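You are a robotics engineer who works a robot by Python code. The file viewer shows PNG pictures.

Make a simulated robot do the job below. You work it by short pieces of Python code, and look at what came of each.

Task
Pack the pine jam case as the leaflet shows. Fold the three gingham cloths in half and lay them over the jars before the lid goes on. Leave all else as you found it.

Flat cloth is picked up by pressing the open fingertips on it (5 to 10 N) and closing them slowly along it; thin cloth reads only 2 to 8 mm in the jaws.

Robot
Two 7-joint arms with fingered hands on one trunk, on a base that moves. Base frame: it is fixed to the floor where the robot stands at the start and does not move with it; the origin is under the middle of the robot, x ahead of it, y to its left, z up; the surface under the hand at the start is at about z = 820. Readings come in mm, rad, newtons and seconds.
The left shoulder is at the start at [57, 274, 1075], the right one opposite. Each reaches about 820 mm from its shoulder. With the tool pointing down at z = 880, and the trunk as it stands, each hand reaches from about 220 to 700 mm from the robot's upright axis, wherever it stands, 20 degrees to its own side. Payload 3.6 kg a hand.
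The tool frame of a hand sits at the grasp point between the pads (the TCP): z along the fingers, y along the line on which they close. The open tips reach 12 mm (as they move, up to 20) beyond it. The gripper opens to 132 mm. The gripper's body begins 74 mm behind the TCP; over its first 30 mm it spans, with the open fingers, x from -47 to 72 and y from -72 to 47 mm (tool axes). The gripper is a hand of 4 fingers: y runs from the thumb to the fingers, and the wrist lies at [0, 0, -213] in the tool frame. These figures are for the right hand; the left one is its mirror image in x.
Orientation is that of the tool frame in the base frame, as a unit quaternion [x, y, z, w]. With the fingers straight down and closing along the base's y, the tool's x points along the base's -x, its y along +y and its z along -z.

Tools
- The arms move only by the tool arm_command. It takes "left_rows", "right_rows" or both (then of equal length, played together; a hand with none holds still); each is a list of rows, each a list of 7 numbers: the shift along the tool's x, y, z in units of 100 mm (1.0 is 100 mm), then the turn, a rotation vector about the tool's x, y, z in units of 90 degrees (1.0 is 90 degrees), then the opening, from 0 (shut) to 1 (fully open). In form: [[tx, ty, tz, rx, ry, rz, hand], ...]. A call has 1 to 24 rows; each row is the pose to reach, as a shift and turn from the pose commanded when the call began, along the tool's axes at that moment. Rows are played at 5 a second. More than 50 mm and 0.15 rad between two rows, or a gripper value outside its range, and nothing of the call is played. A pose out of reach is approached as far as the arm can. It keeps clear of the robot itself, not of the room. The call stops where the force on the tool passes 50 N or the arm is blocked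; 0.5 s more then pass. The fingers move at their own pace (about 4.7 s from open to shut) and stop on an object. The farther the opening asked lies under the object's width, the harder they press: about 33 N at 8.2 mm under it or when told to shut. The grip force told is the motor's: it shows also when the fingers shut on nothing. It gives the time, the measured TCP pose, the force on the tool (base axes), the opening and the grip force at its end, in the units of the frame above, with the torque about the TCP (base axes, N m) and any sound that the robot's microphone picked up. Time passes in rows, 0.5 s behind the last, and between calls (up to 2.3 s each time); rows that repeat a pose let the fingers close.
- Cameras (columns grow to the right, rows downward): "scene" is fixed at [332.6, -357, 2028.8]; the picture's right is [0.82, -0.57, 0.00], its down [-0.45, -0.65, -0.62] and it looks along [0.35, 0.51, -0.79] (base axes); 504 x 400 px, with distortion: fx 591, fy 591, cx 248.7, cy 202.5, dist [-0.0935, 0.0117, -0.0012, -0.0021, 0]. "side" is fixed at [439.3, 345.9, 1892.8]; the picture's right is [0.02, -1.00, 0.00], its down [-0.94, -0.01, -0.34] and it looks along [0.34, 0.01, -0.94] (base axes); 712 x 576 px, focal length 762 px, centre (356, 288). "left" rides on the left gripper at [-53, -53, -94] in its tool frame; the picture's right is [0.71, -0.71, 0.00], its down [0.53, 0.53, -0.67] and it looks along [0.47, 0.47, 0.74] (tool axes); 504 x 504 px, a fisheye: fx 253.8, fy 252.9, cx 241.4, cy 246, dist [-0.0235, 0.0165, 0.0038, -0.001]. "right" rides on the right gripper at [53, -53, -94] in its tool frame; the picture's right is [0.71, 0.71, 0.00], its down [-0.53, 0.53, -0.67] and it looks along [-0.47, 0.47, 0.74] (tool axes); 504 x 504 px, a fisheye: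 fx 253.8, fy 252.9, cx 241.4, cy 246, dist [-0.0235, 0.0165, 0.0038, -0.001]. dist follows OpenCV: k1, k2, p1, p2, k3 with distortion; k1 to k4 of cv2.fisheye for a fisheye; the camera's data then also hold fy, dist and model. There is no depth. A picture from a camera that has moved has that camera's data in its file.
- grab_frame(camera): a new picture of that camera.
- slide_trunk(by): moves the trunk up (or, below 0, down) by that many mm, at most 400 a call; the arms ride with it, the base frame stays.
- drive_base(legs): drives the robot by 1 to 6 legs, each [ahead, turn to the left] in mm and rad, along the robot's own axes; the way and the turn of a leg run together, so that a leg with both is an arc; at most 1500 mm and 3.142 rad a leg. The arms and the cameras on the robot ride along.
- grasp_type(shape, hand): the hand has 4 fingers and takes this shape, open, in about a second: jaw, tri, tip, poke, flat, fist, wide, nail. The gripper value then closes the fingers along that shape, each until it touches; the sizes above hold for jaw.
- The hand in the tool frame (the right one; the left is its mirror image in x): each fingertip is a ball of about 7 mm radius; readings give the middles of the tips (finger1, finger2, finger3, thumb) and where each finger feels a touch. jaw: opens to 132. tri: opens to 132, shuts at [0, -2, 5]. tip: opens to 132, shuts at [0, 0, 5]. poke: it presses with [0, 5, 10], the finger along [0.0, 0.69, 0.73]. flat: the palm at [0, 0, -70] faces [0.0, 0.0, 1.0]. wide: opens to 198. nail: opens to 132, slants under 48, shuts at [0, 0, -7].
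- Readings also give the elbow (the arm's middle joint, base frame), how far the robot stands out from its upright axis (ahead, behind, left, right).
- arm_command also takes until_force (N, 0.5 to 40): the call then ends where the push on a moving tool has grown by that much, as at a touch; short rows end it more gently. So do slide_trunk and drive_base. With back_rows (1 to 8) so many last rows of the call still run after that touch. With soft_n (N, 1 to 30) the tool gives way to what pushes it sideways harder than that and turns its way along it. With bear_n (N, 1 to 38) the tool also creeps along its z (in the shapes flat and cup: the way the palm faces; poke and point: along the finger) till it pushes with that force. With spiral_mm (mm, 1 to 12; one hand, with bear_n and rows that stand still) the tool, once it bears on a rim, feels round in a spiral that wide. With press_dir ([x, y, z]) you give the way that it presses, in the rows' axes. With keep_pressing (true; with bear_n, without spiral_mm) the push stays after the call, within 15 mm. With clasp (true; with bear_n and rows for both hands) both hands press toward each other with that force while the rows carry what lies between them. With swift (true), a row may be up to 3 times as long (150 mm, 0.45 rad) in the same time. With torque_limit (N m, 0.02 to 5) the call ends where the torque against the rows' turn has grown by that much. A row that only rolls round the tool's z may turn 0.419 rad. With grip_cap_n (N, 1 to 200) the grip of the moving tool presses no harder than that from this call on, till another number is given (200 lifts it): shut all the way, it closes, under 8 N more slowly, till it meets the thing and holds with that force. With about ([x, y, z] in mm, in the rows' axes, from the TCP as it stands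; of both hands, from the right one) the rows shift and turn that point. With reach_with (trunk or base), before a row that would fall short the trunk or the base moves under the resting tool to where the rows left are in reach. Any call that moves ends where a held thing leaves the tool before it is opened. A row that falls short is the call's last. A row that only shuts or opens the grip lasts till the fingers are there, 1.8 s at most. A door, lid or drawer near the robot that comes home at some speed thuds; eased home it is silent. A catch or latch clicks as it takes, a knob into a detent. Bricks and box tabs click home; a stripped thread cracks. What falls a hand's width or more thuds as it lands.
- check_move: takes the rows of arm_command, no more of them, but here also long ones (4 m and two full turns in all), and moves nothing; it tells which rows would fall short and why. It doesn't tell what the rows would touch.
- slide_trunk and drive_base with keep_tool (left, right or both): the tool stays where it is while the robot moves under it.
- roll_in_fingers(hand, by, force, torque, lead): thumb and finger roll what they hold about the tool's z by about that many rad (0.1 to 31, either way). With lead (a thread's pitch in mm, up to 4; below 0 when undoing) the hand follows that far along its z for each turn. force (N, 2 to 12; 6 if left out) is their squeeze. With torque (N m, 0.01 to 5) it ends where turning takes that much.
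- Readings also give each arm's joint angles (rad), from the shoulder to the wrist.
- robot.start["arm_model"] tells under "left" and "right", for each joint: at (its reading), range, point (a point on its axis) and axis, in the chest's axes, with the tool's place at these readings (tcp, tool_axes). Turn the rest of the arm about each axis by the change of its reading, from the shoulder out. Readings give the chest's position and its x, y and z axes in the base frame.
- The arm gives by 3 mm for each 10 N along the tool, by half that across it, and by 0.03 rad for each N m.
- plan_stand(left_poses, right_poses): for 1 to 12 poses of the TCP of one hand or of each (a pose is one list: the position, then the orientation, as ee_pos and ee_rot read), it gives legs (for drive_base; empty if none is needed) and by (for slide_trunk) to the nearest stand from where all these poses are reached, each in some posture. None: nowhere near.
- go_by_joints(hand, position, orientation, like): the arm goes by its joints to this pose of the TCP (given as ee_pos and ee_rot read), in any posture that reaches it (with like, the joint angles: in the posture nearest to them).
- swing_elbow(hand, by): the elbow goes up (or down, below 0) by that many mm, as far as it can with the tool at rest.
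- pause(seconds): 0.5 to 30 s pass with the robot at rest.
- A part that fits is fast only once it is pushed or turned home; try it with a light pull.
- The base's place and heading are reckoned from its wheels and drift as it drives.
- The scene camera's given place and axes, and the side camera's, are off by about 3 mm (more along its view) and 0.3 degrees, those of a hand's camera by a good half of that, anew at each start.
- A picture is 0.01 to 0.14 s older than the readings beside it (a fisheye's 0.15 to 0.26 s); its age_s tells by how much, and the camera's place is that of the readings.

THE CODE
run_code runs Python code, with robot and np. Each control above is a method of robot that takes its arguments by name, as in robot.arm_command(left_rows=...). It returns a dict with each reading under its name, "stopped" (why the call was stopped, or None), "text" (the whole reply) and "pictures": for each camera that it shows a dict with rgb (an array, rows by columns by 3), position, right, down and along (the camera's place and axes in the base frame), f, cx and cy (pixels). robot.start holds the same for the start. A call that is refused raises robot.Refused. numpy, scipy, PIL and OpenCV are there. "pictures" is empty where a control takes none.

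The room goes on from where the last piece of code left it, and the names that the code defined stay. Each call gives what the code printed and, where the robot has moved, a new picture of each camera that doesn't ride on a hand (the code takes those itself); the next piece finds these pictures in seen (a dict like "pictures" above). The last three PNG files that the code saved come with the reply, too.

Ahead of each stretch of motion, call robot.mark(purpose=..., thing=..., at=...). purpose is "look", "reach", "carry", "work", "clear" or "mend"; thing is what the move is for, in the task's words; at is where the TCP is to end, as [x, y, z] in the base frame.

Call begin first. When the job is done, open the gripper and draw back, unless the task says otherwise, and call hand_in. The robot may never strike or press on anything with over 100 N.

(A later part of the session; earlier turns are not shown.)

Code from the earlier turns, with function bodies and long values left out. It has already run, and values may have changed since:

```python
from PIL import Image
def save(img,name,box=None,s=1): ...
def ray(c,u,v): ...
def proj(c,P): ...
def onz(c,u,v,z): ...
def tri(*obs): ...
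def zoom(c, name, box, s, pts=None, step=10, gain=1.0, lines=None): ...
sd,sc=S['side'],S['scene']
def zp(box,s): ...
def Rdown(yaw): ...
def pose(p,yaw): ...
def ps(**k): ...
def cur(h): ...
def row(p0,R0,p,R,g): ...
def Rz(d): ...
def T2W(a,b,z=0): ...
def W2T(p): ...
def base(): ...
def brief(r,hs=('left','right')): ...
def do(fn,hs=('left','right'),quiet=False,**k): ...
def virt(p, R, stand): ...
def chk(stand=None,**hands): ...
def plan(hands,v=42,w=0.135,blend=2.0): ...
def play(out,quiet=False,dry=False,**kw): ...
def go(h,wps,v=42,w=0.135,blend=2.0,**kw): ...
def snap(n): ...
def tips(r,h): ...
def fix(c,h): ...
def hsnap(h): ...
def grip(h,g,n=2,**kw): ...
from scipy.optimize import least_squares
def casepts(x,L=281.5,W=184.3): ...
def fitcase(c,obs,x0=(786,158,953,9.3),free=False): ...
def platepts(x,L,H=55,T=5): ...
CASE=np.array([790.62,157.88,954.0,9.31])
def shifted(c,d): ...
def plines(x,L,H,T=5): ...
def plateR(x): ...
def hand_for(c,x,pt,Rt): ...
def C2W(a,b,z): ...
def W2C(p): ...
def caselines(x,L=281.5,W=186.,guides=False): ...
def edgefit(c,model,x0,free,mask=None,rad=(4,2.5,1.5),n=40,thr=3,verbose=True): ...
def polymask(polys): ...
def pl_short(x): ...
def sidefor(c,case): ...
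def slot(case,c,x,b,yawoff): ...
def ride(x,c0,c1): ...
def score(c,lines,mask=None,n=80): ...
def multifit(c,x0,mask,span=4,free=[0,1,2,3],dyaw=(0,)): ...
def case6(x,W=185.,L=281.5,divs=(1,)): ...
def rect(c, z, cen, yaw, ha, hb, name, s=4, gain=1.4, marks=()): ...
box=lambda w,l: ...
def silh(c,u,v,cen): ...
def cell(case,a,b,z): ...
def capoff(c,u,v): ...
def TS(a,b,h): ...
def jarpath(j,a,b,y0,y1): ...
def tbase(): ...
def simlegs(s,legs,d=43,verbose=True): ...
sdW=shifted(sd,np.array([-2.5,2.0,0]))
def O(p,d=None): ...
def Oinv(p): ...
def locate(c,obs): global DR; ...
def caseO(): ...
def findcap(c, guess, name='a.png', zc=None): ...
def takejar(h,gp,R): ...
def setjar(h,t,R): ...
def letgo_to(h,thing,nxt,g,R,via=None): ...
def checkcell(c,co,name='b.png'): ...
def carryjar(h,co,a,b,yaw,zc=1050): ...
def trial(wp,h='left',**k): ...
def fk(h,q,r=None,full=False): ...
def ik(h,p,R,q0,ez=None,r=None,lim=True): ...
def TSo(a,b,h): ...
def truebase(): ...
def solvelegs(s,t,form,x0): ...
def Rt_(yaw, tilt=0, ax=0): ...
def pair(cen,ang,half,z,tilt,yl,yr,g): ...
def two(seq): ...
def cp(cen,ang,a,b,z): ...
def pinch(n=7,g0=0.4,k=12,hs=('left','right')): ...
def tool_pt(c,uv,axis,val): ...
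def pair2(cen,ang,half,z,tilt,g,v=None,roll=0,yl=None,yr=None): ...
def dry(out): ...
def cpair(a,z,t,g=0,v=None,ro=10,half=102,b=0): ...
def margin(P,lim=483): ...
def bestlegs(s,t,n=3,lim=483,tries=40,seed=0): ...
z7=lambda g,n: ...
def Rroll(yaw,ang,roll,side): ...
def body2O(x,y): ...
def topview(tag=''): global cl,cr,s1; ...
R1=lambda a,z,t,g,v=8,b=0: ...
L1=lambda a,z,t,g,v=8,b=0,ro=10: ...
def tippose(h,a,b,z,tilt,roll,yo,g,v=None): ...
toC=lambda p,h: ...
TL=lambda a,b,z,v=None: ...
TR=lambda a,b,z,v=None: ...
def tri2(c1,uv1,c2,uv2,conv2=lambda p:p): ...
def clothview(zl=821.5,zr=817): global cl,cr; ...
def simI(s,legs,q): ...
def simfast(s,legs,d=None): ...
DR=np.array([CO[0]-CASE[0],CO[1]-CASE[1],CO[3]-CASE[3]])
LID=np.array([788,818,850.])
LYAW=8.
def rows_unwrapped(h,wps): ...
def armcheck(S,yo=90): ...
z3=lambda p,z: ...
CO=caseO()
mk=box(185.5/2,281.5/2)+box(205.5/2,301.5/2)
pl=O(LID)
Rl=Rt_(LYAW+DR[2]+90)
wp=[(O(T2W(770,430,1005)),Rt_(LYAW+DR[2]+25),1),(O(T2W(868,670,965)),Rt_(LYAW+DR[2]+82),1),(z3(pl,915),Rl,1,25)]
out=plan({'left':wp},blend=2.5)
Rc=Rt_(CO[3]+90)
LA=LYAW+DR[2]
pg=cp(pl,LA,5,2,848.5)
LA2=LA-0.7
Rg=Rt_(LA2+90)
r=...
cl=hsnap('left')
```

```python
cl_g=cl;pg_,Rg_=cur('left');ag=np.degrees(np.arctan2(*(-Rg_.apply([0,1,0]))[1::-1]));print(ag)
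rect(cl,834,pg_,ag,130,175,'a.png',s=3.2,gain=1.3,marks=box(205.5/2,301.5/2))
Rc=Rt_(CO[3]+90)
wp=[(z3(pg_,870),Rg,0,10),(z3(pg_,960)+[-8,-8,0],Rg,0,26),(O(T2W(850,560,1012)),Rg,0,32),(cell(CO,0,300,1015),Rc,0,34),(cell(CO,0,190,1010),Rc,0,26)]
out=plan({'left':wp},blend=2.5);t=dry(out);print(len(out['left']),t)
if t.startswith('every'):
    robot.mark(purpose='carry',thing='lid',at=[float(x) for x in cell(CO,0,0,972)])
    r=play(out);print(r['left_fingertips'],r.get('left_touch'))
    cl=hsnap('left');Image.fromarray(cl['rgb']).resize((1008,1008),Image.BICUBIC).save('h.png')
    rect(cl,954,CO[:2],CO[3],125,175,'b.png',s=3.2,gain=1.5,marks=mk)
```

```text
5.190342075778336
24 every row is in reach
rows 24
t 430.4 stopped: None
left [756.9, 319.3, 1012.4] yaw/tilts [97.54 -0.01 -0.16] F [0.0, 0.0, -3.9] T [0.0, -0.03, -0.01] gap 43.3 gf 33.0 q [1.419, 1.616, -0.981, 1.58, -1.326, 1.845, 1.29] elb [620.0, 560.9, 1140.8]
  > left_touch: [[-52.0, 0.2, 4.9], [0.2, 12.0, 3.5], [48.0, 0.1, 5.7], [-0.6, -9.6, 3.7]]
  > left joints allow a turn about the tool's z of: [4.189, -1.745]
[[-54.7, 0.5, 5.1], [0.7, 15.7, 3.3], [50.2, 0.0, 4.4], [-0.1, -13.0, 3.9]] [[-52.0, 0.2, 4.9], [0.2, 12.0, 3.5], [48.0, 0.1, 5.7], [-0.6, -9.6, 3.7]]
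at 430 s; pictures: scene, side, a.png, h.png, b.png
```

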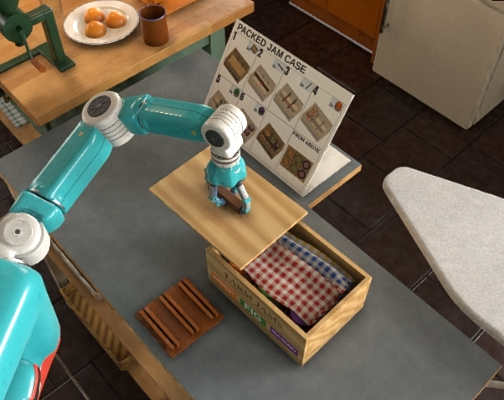

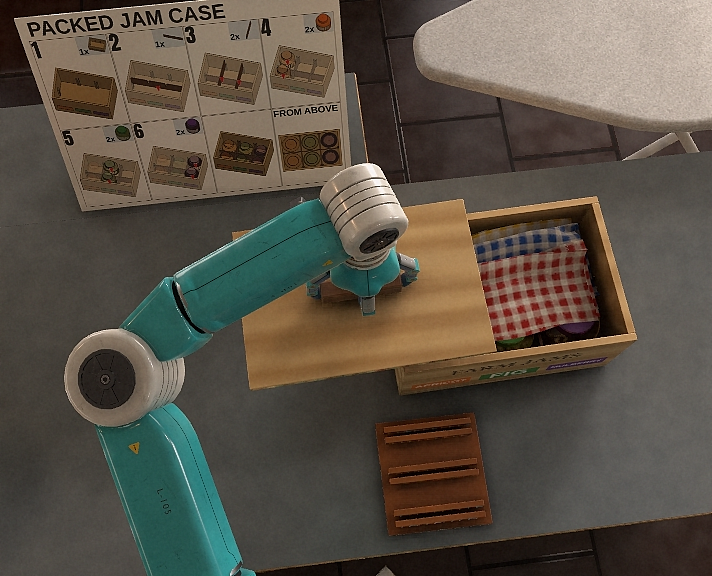

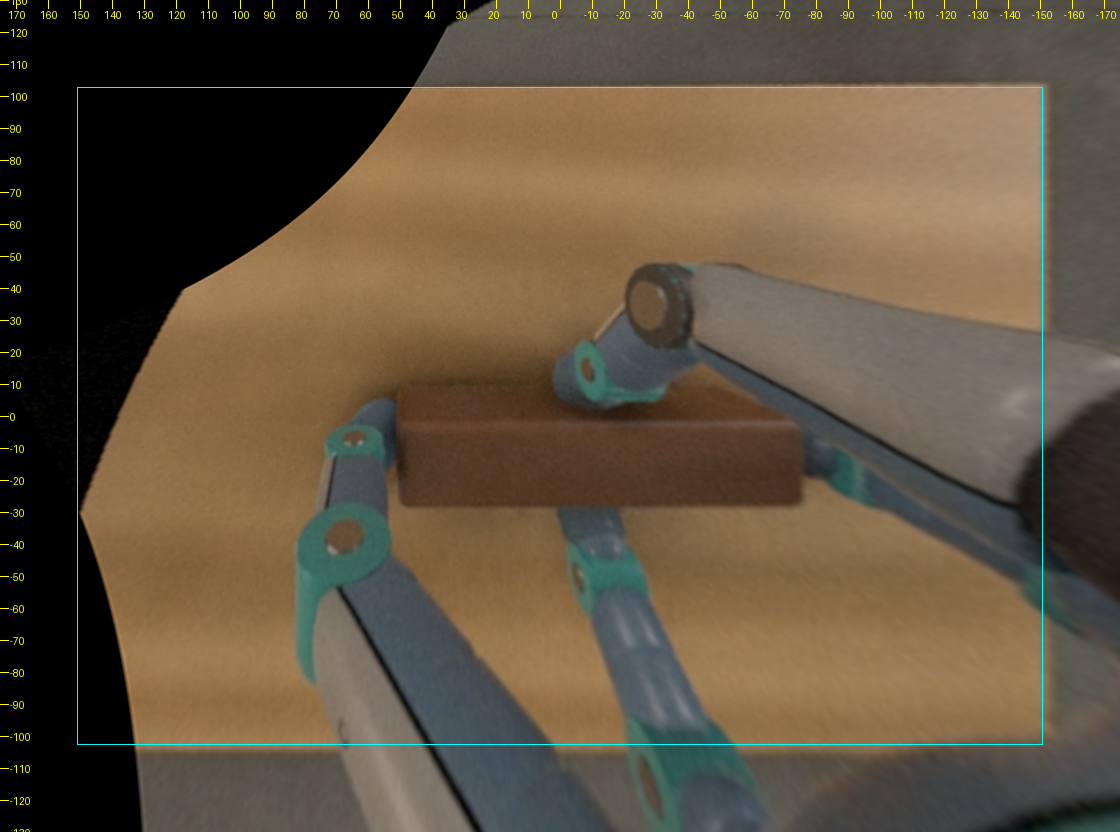

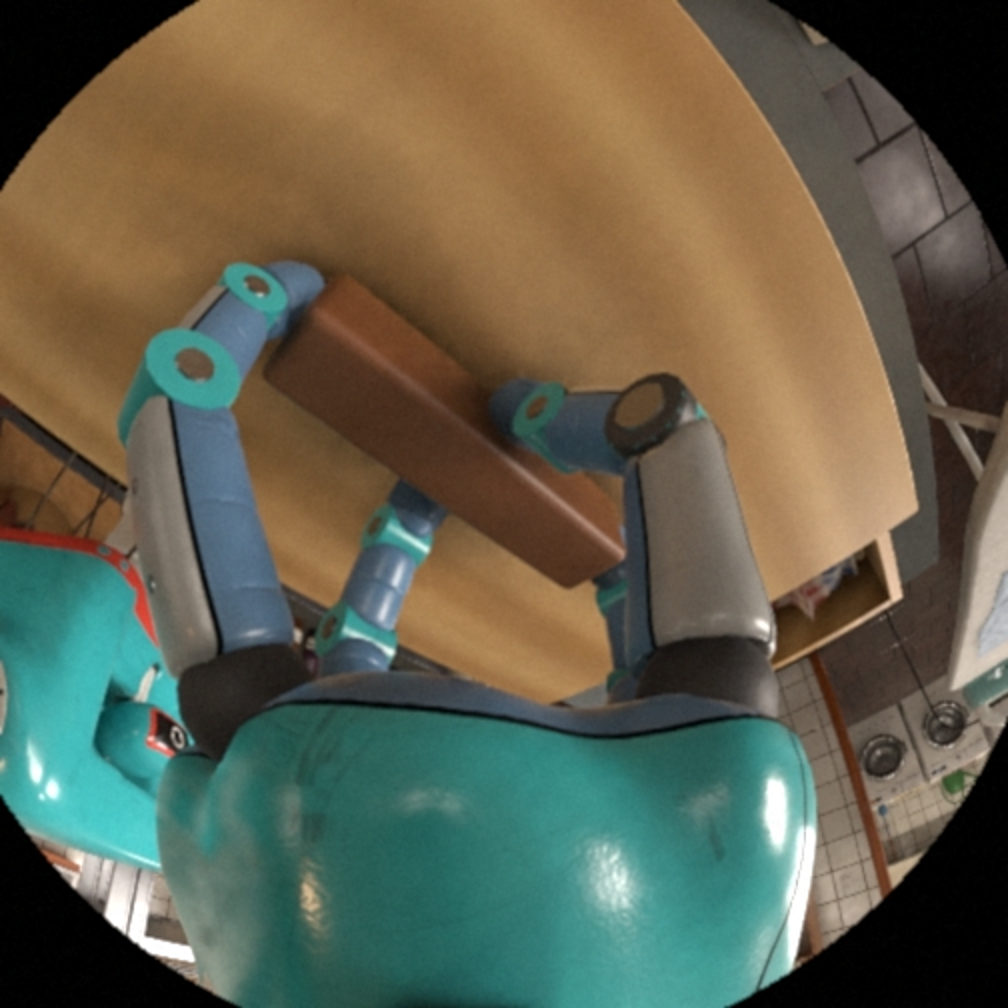

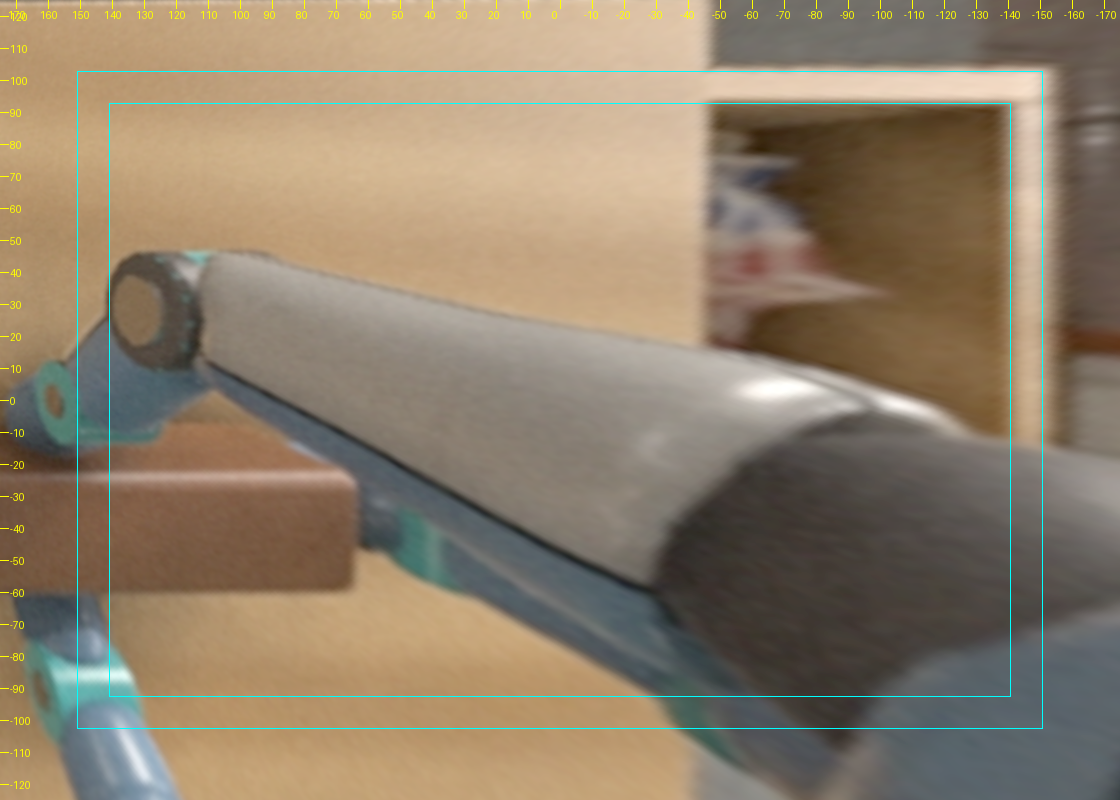

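```python
from scipy.ndimage import map_coordinates,gaussian_filter
def avgsnap(n,k=4):
    cs_=[snap(n) for i in range(k)];return np.mean([c['rgb'].astype(float) for c in cs_],0)
def rectfit(c,img,x0,z,ha,hb,edges,free_size=False,rng=3.5,it=4):
    g=gaussian_filter(img[...,0]-0.6*img[...,2],0.5);x=np.array([*x0,ha,hb],float)
    def P(x,e,t):
        a,b={'far':(x[3],t*x[4]),'near':(-x[3],t*x[4]),'left':(t*x[3],x[4]),'right':(t*x[3],-x[4])}[e]
        return Rz(x[2]).apply([a,b,0])+[x[0],x[1],z]
    for k in range(it):
        obs=[]
        for e,(t0,t1) in edges:
            for t in np.linspace(t0,t1,max(4,int(25*abs(t1-t0)))):
                q=proj(c,[P(x,e,t),P(x,e,t+.01),[x[0],x[1],z]]);d=q[1]-q[0];n=np.array([d[1],-d[0]]);n/=np.linalg.norm(n)
                if np.dot(n,q[0]-q[2])<0:n=-n
                s=np.arange(-rng,rng+.01,.1);v=map_coordinates(g,[q[0][1]+n[1]*s,q[0][0]+n[0]*s],order=3,mode='nearest');dv=-np.gradient(v);i=dv.argmax()
                if 0<i<len(s)-1 and dv[i]>0.3: obs.append((e,t,q[0]+n*s[i],n))
        def F(y):
            xx=x.copy();xx[:len(y)]=y;return np.array([np.dot(proj(c,[P(xx,e,t)])[0]-p,n) for e,t,p,n in obs])
        o=least_squares(F,x[:5 if free_size else 3],loss='soft_l1',f_scale=.3);x[:len(o.x)]=o.x
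    print('fit',x.round(2),'n',len(obs),{e:round(float(np.median([f for f,ob in zip(o.fun,obs) if ob[0]==e])),2) for e in set(ob[0] for ob in obs)},'rms',np.sqrt(np.mean(o.fun**2)).round(2))
    return x
imgA=avgsnap('side')
lw=Oinv(cur('left')[0]);print(lw)
xl=rectfit(sdW,imgA,(lw[0],lw[1],CASE[3]),999.4,102.75,150.75,[('far',(-.95,-.55)),('far',(.85,.97)),('near',(-.95,.95)),('left',(-.95,-.2)),('right',(-.95,.95))],free_size=True,rng=6)
xc=rectfit(sdW,imgA,(CASE[0],CASE[1],CASE[3]),954,102.75,150.75,[('far',(-.95,.05)),('right',(-.95,.95))],rng=2.5)
xc0=rectfit(sdW,sd['rgb'].astype(float),(CASE[0],CASE[1],CASE[3]),954,102.75,150.75,[('far',(-.95,.95)),('right',(-.95,.95))],rng=2.5)
d=Rz(-xc[2]).apply([xl[0]-xc[0],xl[1]-xc[1],0]);print('lid in case frame (side cam)',d,xl[2]-xc[2])
p,R=cur('left');print('lid in case frame (arm)',Rz(-CO[3]).apply(p-np.r_[CO[:2],0])+[-0.6,1.5,0])
zoom(dict(sdW,rgb=imgA),'a.png',(220,180,650,410),2.6,step=20,lines=[(Rz(x[2]).apply([a1*x[3],b1*x[4],0])+[x[0],x[1],z],Rz(x[2]).apply([a2*x[3],b2*x[4],0])+[x[0],x[1],z]) for x,z in ((xl,999.4),(xc,954)) for a1,b1,a2,b2 in ((1,1,1,-1),(1,-1,-1,-1),(-1,-1,-1,1),(-1,1,1,1))])
```

```text
[ 760.48  347.04 1012.4 ]
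fit [757.77 347.38   9.97 103.78 150.96] n 125 {'far': 0.01, 'right': 0.01, 'left': 0.0, 'near': 0.1} rms 0.44
fit [790.22 157.92   9.27 102.75 150.75] n 72 {'far': 0.0, 'right': -0.0} rms 0.17
fit [790.16 157.85   9.32 102.75 150.75] n 94 {'far': -0.0, 'right': 0.0} rms 0.17
lid in case frame (side cam) [ -1.52 192.21   0.  ] 0.7032466572434437
lid in case frame (arm) [  -0.04  191.54 1012.4 ]
at 430 s; pictures: a.png
```

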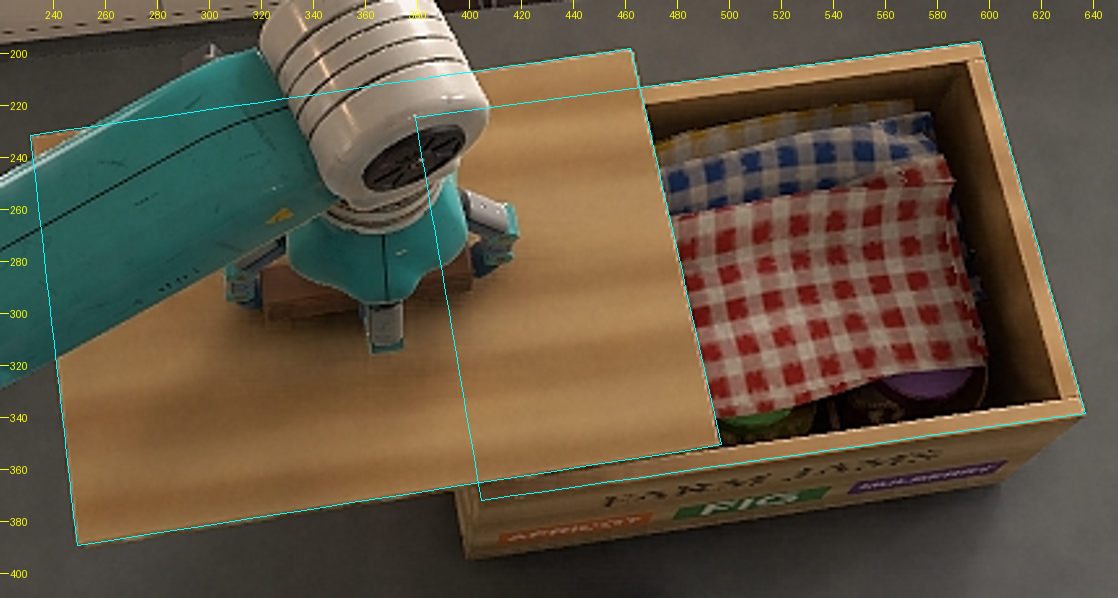

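```python
Rc=Rt_(97.0);pc=cell(CO,0.8,-1.9,0)
out=plan({'left':[(cell(CO,0.8,20,1002),Rc,0,26),(z3(pc,988),Rc,0,10)]},blend=2);t=dry(out);print(len(out['left']),t)
r=play(out)
def lidmeas(zt):
    img=avgsnap('side')
    xl=rectfit(sdW,img,(xc0[0],xc0[1],xc0[2]),zt,102.75,150.75,[('far',(-.95,-.3)),('far',(.6,.95)),('right',(-.95,.95))],rng=3)
    d=Rz(-xc0[2]).apply([xl[0]-xc0[0],xl[1]-xc0[1],0]);print('lid in case frame (side cam)',d.round(2),round(xl[2]-xc0[2],2))
    zoom(dict(sdW,rgb=img),'a.png',(360,170,670,410),3.6,step=20,lines=[(Rz(x[2]).apply([a1*x[3],b1*x[4],0])+[x[0],x[1],z],Rz(x[2]).apply([a2*x[3],b2*x[4],0])+[x[0],x[1],z]) for x,z in ((xl,zt),) for a1,b1,a2,b2 in ((1,1,1,-1),(1,-1,-1,-1),(-1,-1,-1,1),(-1,1,1,1))])
    return d,xl[2]-xc0[2]
lidmeas(cur('left')[0][2]-13)
```

```text
12 every row is in reach
rows 12
t 434.0 stopped: None
left [781.1, 129.1, 988.1] yaw/tilts [96.97  0.08 -0.09] F [-0.1, -0.1, -4.1] T [0.01, -0.05, -0.02] gap 43.2 gf 32.7 q [1.644, 1.009, -1.154, 0.979, -1.513, 1.822, 1.265] elb [638.0, 371.7, 1129.0]
  > left_touch: [[-51.4, 0.0, 4.5], [-0.2, 12.4, 4.2], [47.9, -0.4, 5.0], [-0.3, -9.8, 4.6]]
  > left joints allow a turn about the tool's z of: [4.189, -1.745]
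fit [788.61 158.27   9.07 102.75 150.75] n 65 {'far': 0.07, 'right': -0.01} rms 0.58
lid in case frame (side cam) [-1.46  0.67  0.  ] -0.26
at 434 s; pictures: scene, side, a.png
```

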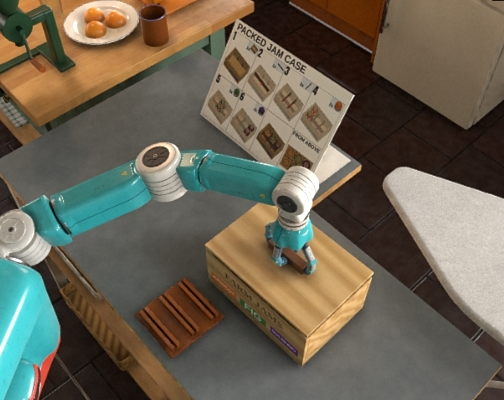

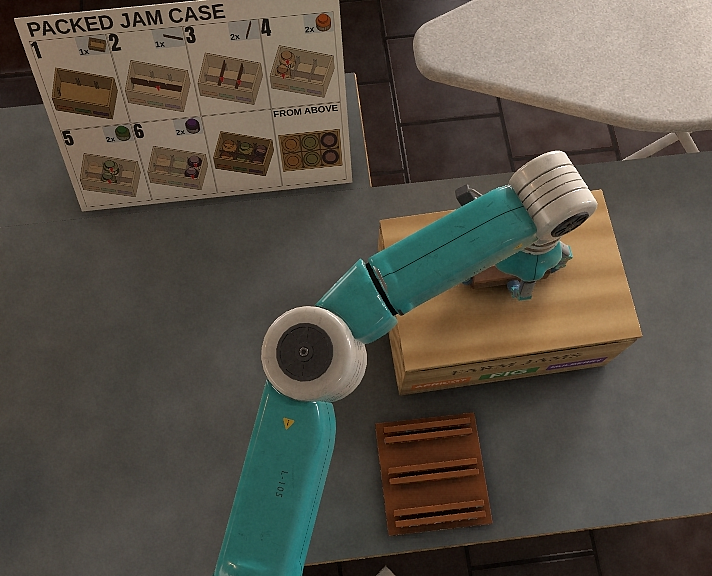

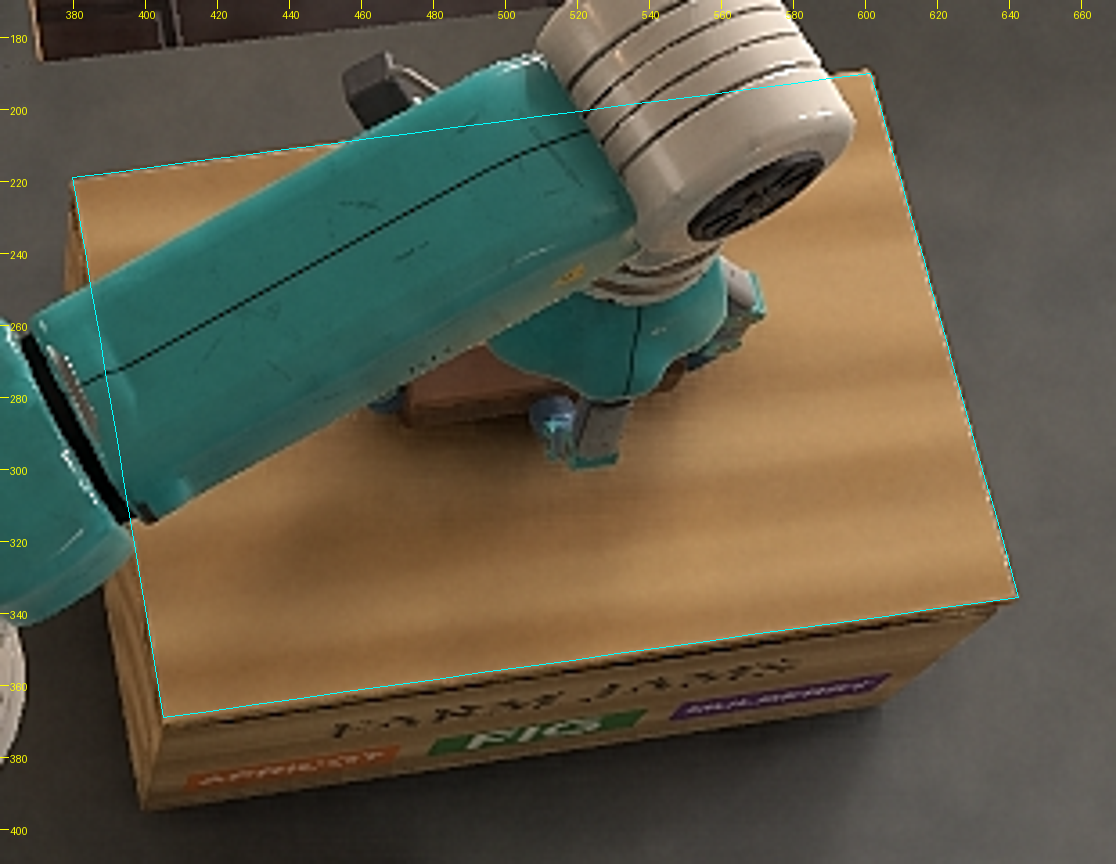

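```python
img=avgsnap('side',6);zt=cur('left')[0][2]-13
for ed,fs in (([('far',(.4,.97)),('far',(-.985,-.92)),('right',(-.95,.95))],False),([('far',(.4,.97)),('far',(-.985,-.92)),('right',(-.95,.95)),('left',(-.95,-.4)),('left',(.75,.95)),('near',(-.95,.95))],True)):
    xl=rectfit(sdW,img,(xc0[0]-1,xc0[1],xc0[2]),zt,102.75,150.75,ed,rng=1.8,free_size=fs)
    print(Rz(-xc0[2]).apply([xl[0]-xc0[0],xl[1]-xc0[1],0]).round(2),round(xl[2]-xc0[2],2))
```

```text
fit [788.57 158.25   9.1  102.75 150.75] n 65 {'far': -0.0, 'right': 0.01} rms 0.38
[-1.5   0.65  0.  ] -0.22
fit [787.69 158.34   9.34 103.98 150.94] n 129 {'near': -0.05, 'far': 0.05, 'left': -0.01, 'right': -0.01} rms 0.51
[-2.36  0.89  0.  ] 0.02
at 434 s; pictures: none, as the robot has not moved
```

```python
p0,R0=cur('left');pc=cell(CO,1.6,-2.3,0)
robot.mark(purpose='work',thing='lid',at=[float(pc[0]),float(pc[1]),970.])
rows=[row(p0,R0,z3(pc,z),Rc,0) for z in (985,982,979,976,973,970,967,964)]
r=do(robot.arm_command,hs=['left'],left_rows=rows,until_force=8)
print(r['text'])
s1=snap('side');zoom(s1,'a.png',(360,170,670,410),3.6,step=20,gain=1.3)
s2=snap('scene');zoom(s2,'b.png',(195,190,385,370),5.5,step=20,gain=1.2)
```

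```text
t 435.9 stopped: stopped in row 7 (left hand): the force on the tool changed by as much as was asked; the commanded pose now lies on the row's line, as far along as the tool got
left [781.7, 128.8, 977.2] yaw/tilts [96.97  0.25  0.07] F [0.0, -0.1, -2.0] T [0.12, 0.04, -0.03] gap 42.8 gf 32.8 q [1.625, 1.007, -1.155, 0.986, -1.515, 1.805, 1.267] elb [639.1, 372.2, 1124.1]
  > left_touch: [[-52.5, 0.1, 5.1], [0.0, 12.4, 3.4], [48.4, 0.3, 4.7], [0.3, -9.9, 4.2]]
  > left joints allow a turn about the tool's z of: [4.189, -1.745]
  > stopped in row 7 (left hand): the force on the tool changed by as much as was asked; the commanded pose now lies on the row's line, as far along as the tool got
time: 435.9
left_ee_pos: [781.7, 128.8, 977.2]
left_ee_rot: [0.749, -0.663, -0.002, 0.001]
left_wrist_force: [0.0, -0.1, -2.0]
left_ft_torque: [0.12, 0.04, -0.03]
left_finger_gap: 42.8
left_finger_force: 32.8
left_shape: jaw
left_fingertips: [[-54.7, 0.5, 5.1], [0.7, 15.7, 3.3], [50.2, 0.0, 4.4], [-0.1, -13.0, 3.9]]
left_touch: [[-52.5, 0.1, 5.1], [0.0, 12.4, 3.4], [48.4, 0.3, 4.7], [0.3, -9.9, 4.2]]
left_joint angles: [1.625, 1.007, -1.155, 0.986, -1.515, 1.805, 1.267]
left_elbow: [639.1, 372.2, 1124.1]
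right_ee_pos: [193.9, -157.9, 1029.9]
right_ee_rot: [0.849, 0.528, 0.001, -0.001]
right_wrist_force: [-0.3, -0.1, -0.3]
right_ft_torque: [0.01, -0.04, 0.0]
right_finger_gap: 78.1
right_finger_force: 0.1
right_shape: tip
right_fingertips: [[96.0, -0.8, -9.5], [-0.2, 44.5, 5.9], [-92.9, -0.1, -6.6], [0.2, -45.9, 5.1]]
right_joint angles: [1.874, 1.307, -1.25, 1.997, 2.051, -1.703, 0.794]
right_elbow: [-84.0, -227.0, 1191.8]
left joints allow a turn about the tool's z of: [4.189, -1.745]
trunk travel left (down, up): [-325.0, 351.0]
robot x, y, heading: [100.5, 288.3, -0.802]
stands out: [650.0, 260.0, 500.0, 560.0]
chest position: [112.9, 280.1, 1047.3]
chest axes: [[0.6921, -0.7175, -0.0795], [0.7197, 0.6943, -0.0001], [0.0553, -0.0571, 0.9968]]
stopped in row 7 (left hand): the force on the tool changed by as much as was asked; the commanded pose now lies on the row's line, as far along as the tool got
at 436 s; pictures: scene, side, a.png, b.png
```

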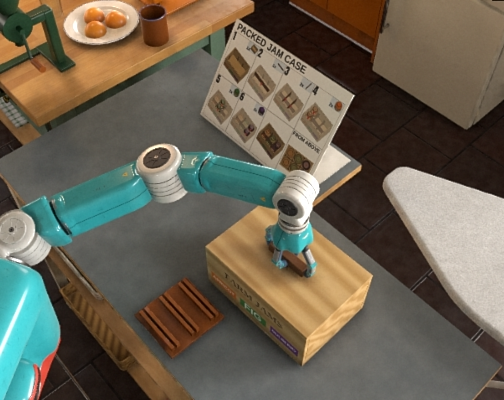

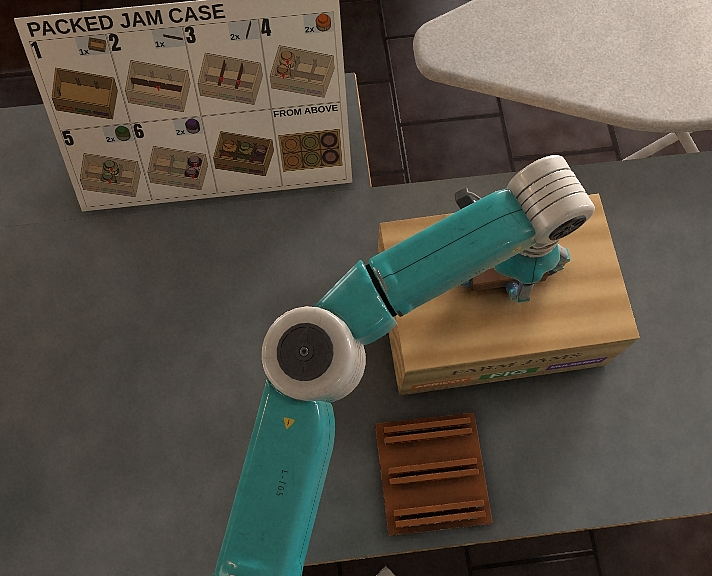

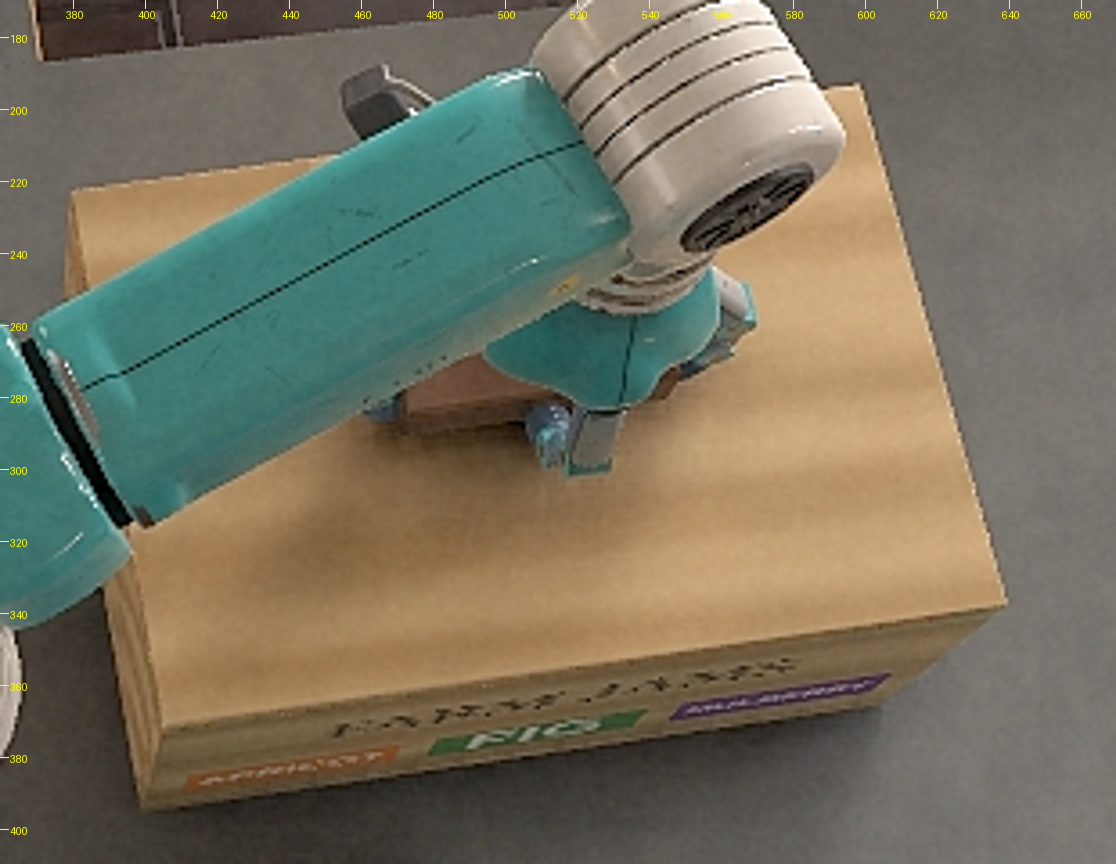

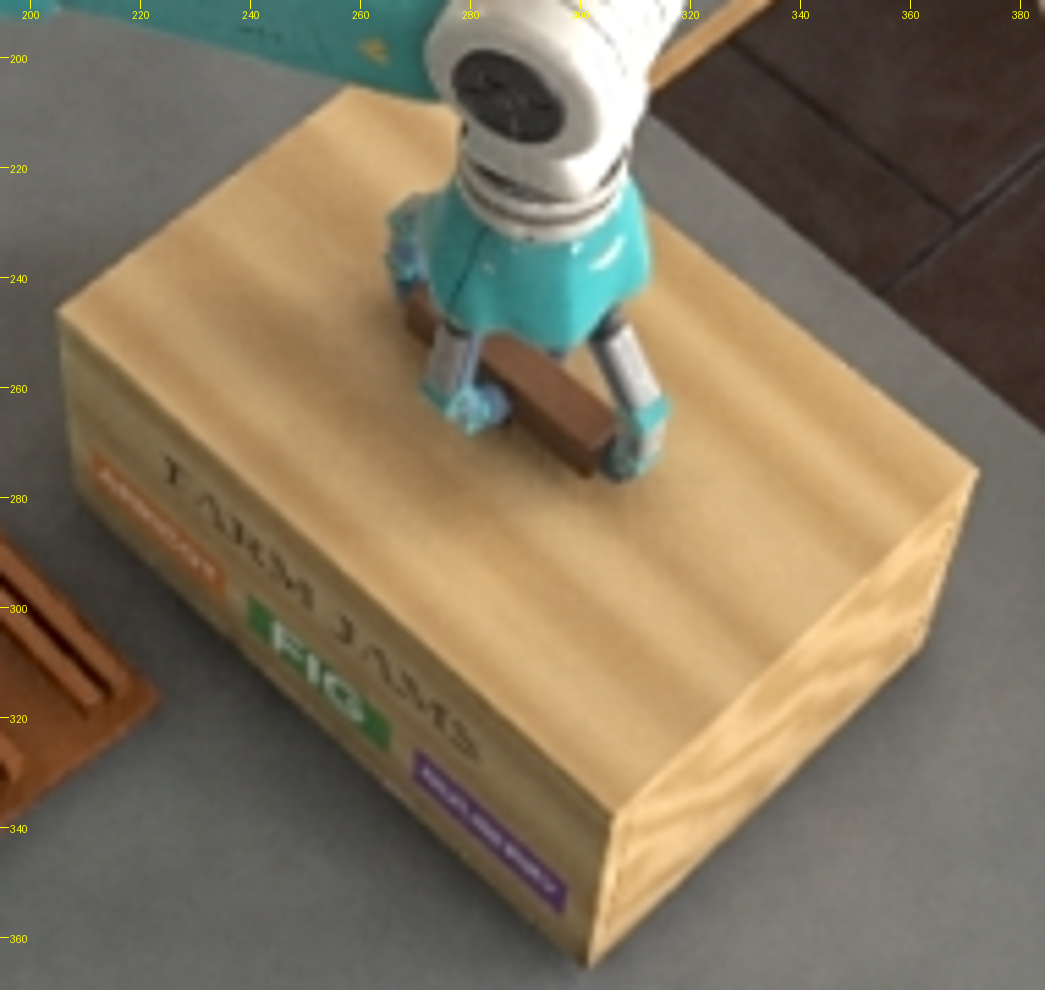

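```python
def lidcheck(zt=962):
    img=avgsnap('side',6)
    xl=rectfit(sdW,img,(xc0[0],xc0[1],xc0[2]),zt,102.75,150.75,[('far',(.4,.97)),('far',(-.985,-.92)),('right',(-.95,.95))],rng=2)
    print('offset if top at',zt,Rz(-xc0[2]).apply([xl[0]-xc0[0],xl[1]-xc0[1],0]).round(2),round(xl[2]-xc0[2],2))
    im2=avgsnap('scene',6)
    zoom(dict(sc,rgb=im2),'b.png',(265,265,385,375),9,step=10,gain=1.0)
    zoom(dict(sdW,rgb=img),'a.png',(380,320,650,400),4.5,step=20,gain=1.4)
    return img,im2
i0=lidcheck()
r=do(robot.arm_command,hs=['left'],left_rows=z7(0,10),bear_n=25)
print(r['text'])
i1=lidcheck()
```

```text
fit [790.3  157.7    9.25 102.75 150.75] n 65 {'far': -0.0, 'right': 0.0} rms 0.15
offset if top at 962 [ 0.12 -0.17  0.  ] -0.08
t 438.1 stopped: None
left [781.4, 128.6, 975.7] yaw/tilts [96.97 -0.26 -0.23] F [3.1, 0.9, 20.1] T [0.31, 0.05, -0.06] gap 44.1 gf 32.8 q [1.618, 1.009, -1.154, 0.991, -1.52, 1.794, 1.269] elb [639.9, 373.1, 1122.0]
  > left_mean force: [3.51, 0.27, 16.93]
  > left_touch: [[-51.9, 0.1, 5.7], [0.5, 11.4, 3.8], [48.3, 0.4, 5.5], [0.2, -9.4, 3.6]]
  > right_mean force: [-0.2, -0.1, -0.28]
  > left joints allow a turn about the tool's z of: [4.189, -1.745]
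time: 438.1
left_ee_pos: [781.4, 128.6, 975.7]
left_ee_rot: [0.749, -0.663, 0.003, 0.0]
left_wrist_force: [3.1, 0.9, 20.1]
left_mean force: [3.51, 0.27, 16.93]
left_ft_torque: [0.31, 0.05, -0.06]
left_finger_gap: 44.1
left_finger_force: 32.8
left_shape: jaw
left_fingertips: [[-55.4, -0.1, 5.5], [0.4, 14.2, 4.6], [50.2, 0.0, 4.4], [0.0, -13.0, 2.7]]
left_touch: [[-51.9, 0.1, 5.7], [0.5, 11.4, 3.8], [48.3, 0.4, 5.5], [0.2, -9.4, 3.6]]
left_joint angles: [1.618, 1.009, -1.154, 0.991, -1.52, 1.794, 1.269]
left_elbow: [639.9, 373.1, 1122.0]
right_ee_pos: [192.1, -157.4, 1030.3]
right_ee_rot: [0.849, 0.528, 0.002, 0.001]
right_wrist_force: [-0.3, 0.0, -0.2]
right_mean force: [-0.2, -0.1, -0.28]
right_ft_torque: [-0.01, -0.03, 0.0]
right_finger_gap: 78.1
right_finger_force: 0.1
right_shape: tip
right_fingertips: [[96.0, -0.8, -9.5], [-0.2, 44.5, 5.9], [-92.9, -0.1, -6.6], [0.2, -45.9, 5.1]]
right_joint angles: [1.874, 1.307, -1.251, 1.997, 2.051, -1.703, 0.794]
right_elbow: [-84.0, -227.0, 1191.8]
left joints allow a turn about the tool's z of: [4.189, -1.745]
trunk travel left (down, up): [-325.0, 351.0]
robot x, y, heading: [100.5, 288.3, -0.802]
stands out: [650.0, 260.0, 500.0, 560.0]
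chest position: [111.1, 281.0, 1047.2]
chest axes: [[0.6922, -0.7175, -0.0774], [0.7197, 0.6943, 0.0007], [0.0533, -0.0562, 0.997]]
fit [790.13 157.68   9.25 102.75 150.75] n 65 {'far': -0.0, 'right': -0.0} rms 0.15
offset if top at 962 [-0.05 -0.16  0.  ] -0.07
at 438 s; pictures: scene, side, b.png, a.png
```

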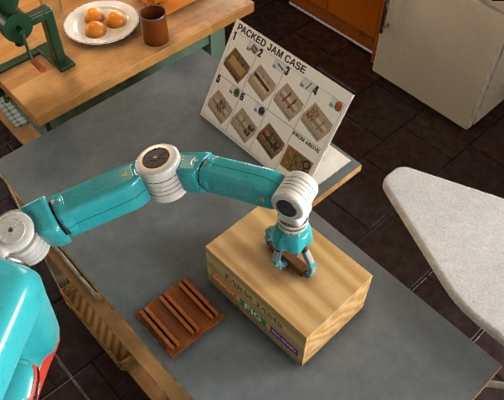

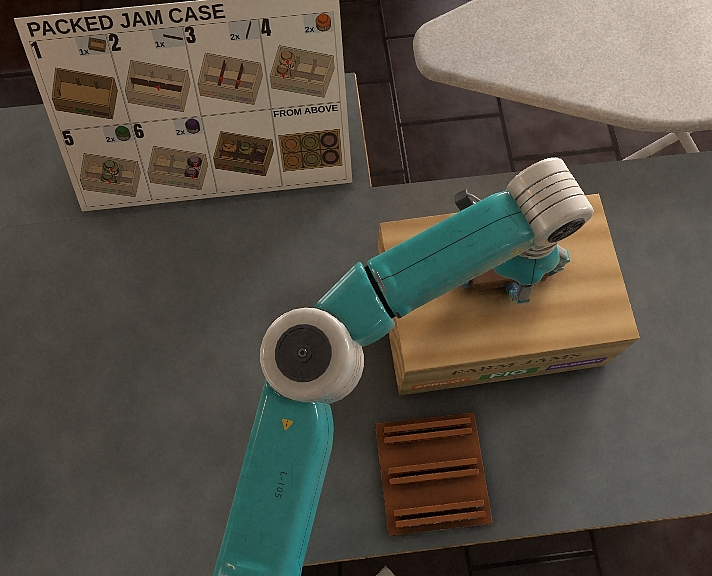

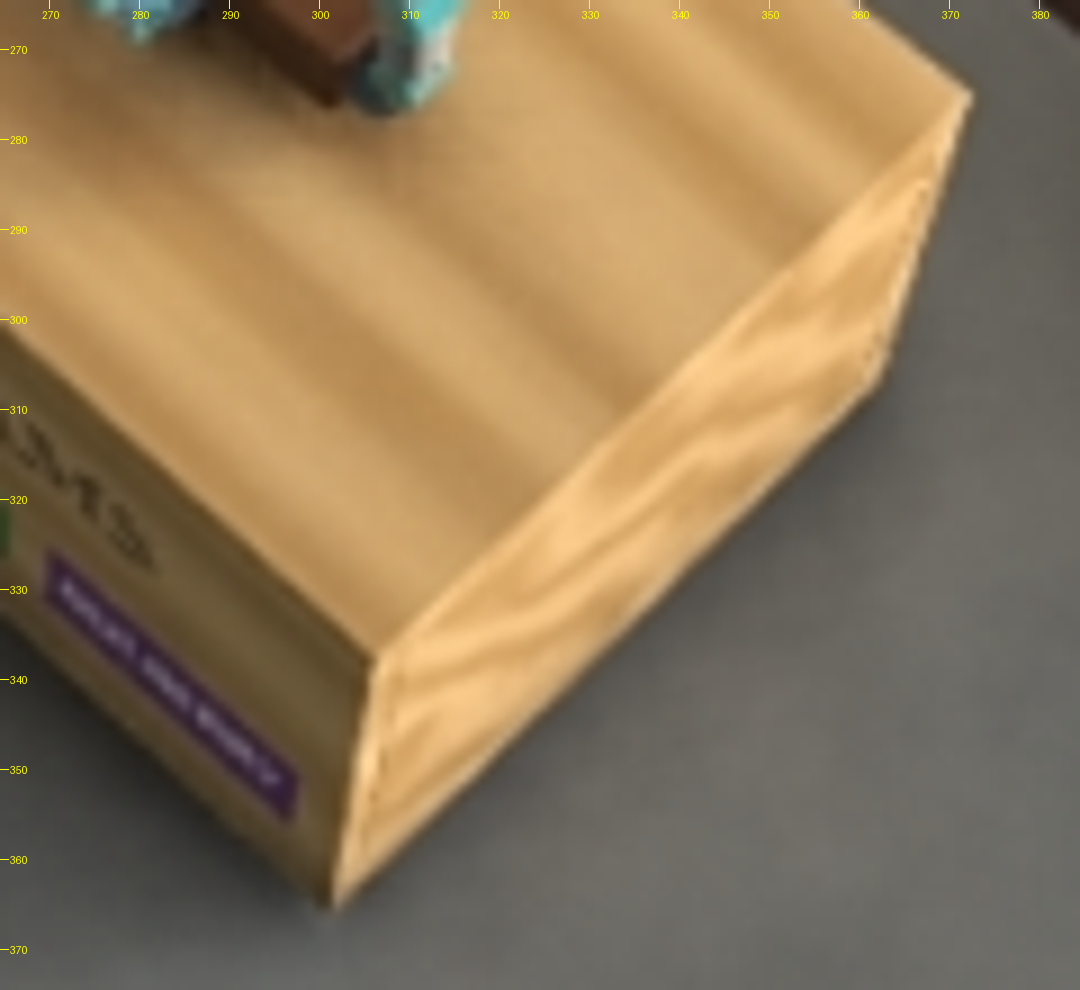

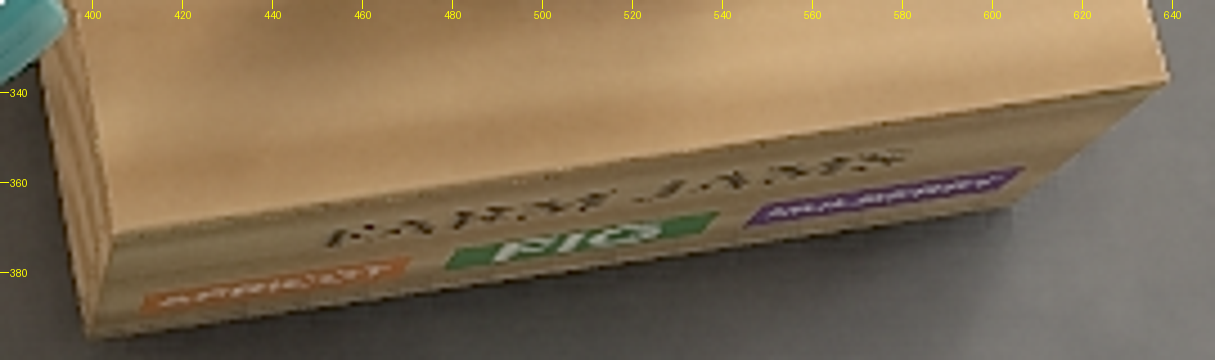

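```python
r=do(robot.arm_command,hs=['left'],left_rows=z7(0,6),bear_n=35)
print([l for l in r['text'].split('\n') if 'sound' in l.lower() or 'click' in l.lower() or 'heard' in l.lower()], r['left_fingertips'])
i2=lidcheck()
```

```text
t 439.6 stopped: None
left [781.3, 128.6, 975.3] yaw/tilts [96.97 -0.34 -0.3 ] F [3.7, 0.0, 30.1] T [0.47, 0.07, -0.04] gap 44.3 gf 32.7 q [1.616, 1.009, -1.154, 0.991, -1.522, 1.791, 1.269] elb [639.9, 373.1, 1122.0]
  > left_mean force: [3.7, 0.65, 28.54]
  > left_touch: [[-53.3, 0.0, 5.6], [-0.5, 12.3, 4.6], [48.6, 0.4, 4.3], [-0.3, -10.2, 2.6]]
  > right_mean force: [-0.24, -0.11, -0.29]
  > left joints allow a turn about the tool's z of: [4.189, -1.745]
[] [[-55.4, -0.1, 5.5], [0.4, 14.2, 4.6], [50.2, 0.0, 4.4], [0.0, -13.0, 2.7]]
fit [790.14 157.68   9.25 102.75 150.75] n 65 {'far': 0.0, 'right': -0.0} rms 0.15
offset if top at 962 [-0.04 -0.16  0.  ] -0.07
at 440 s; pictures: scene, side, b.png, a.png
```

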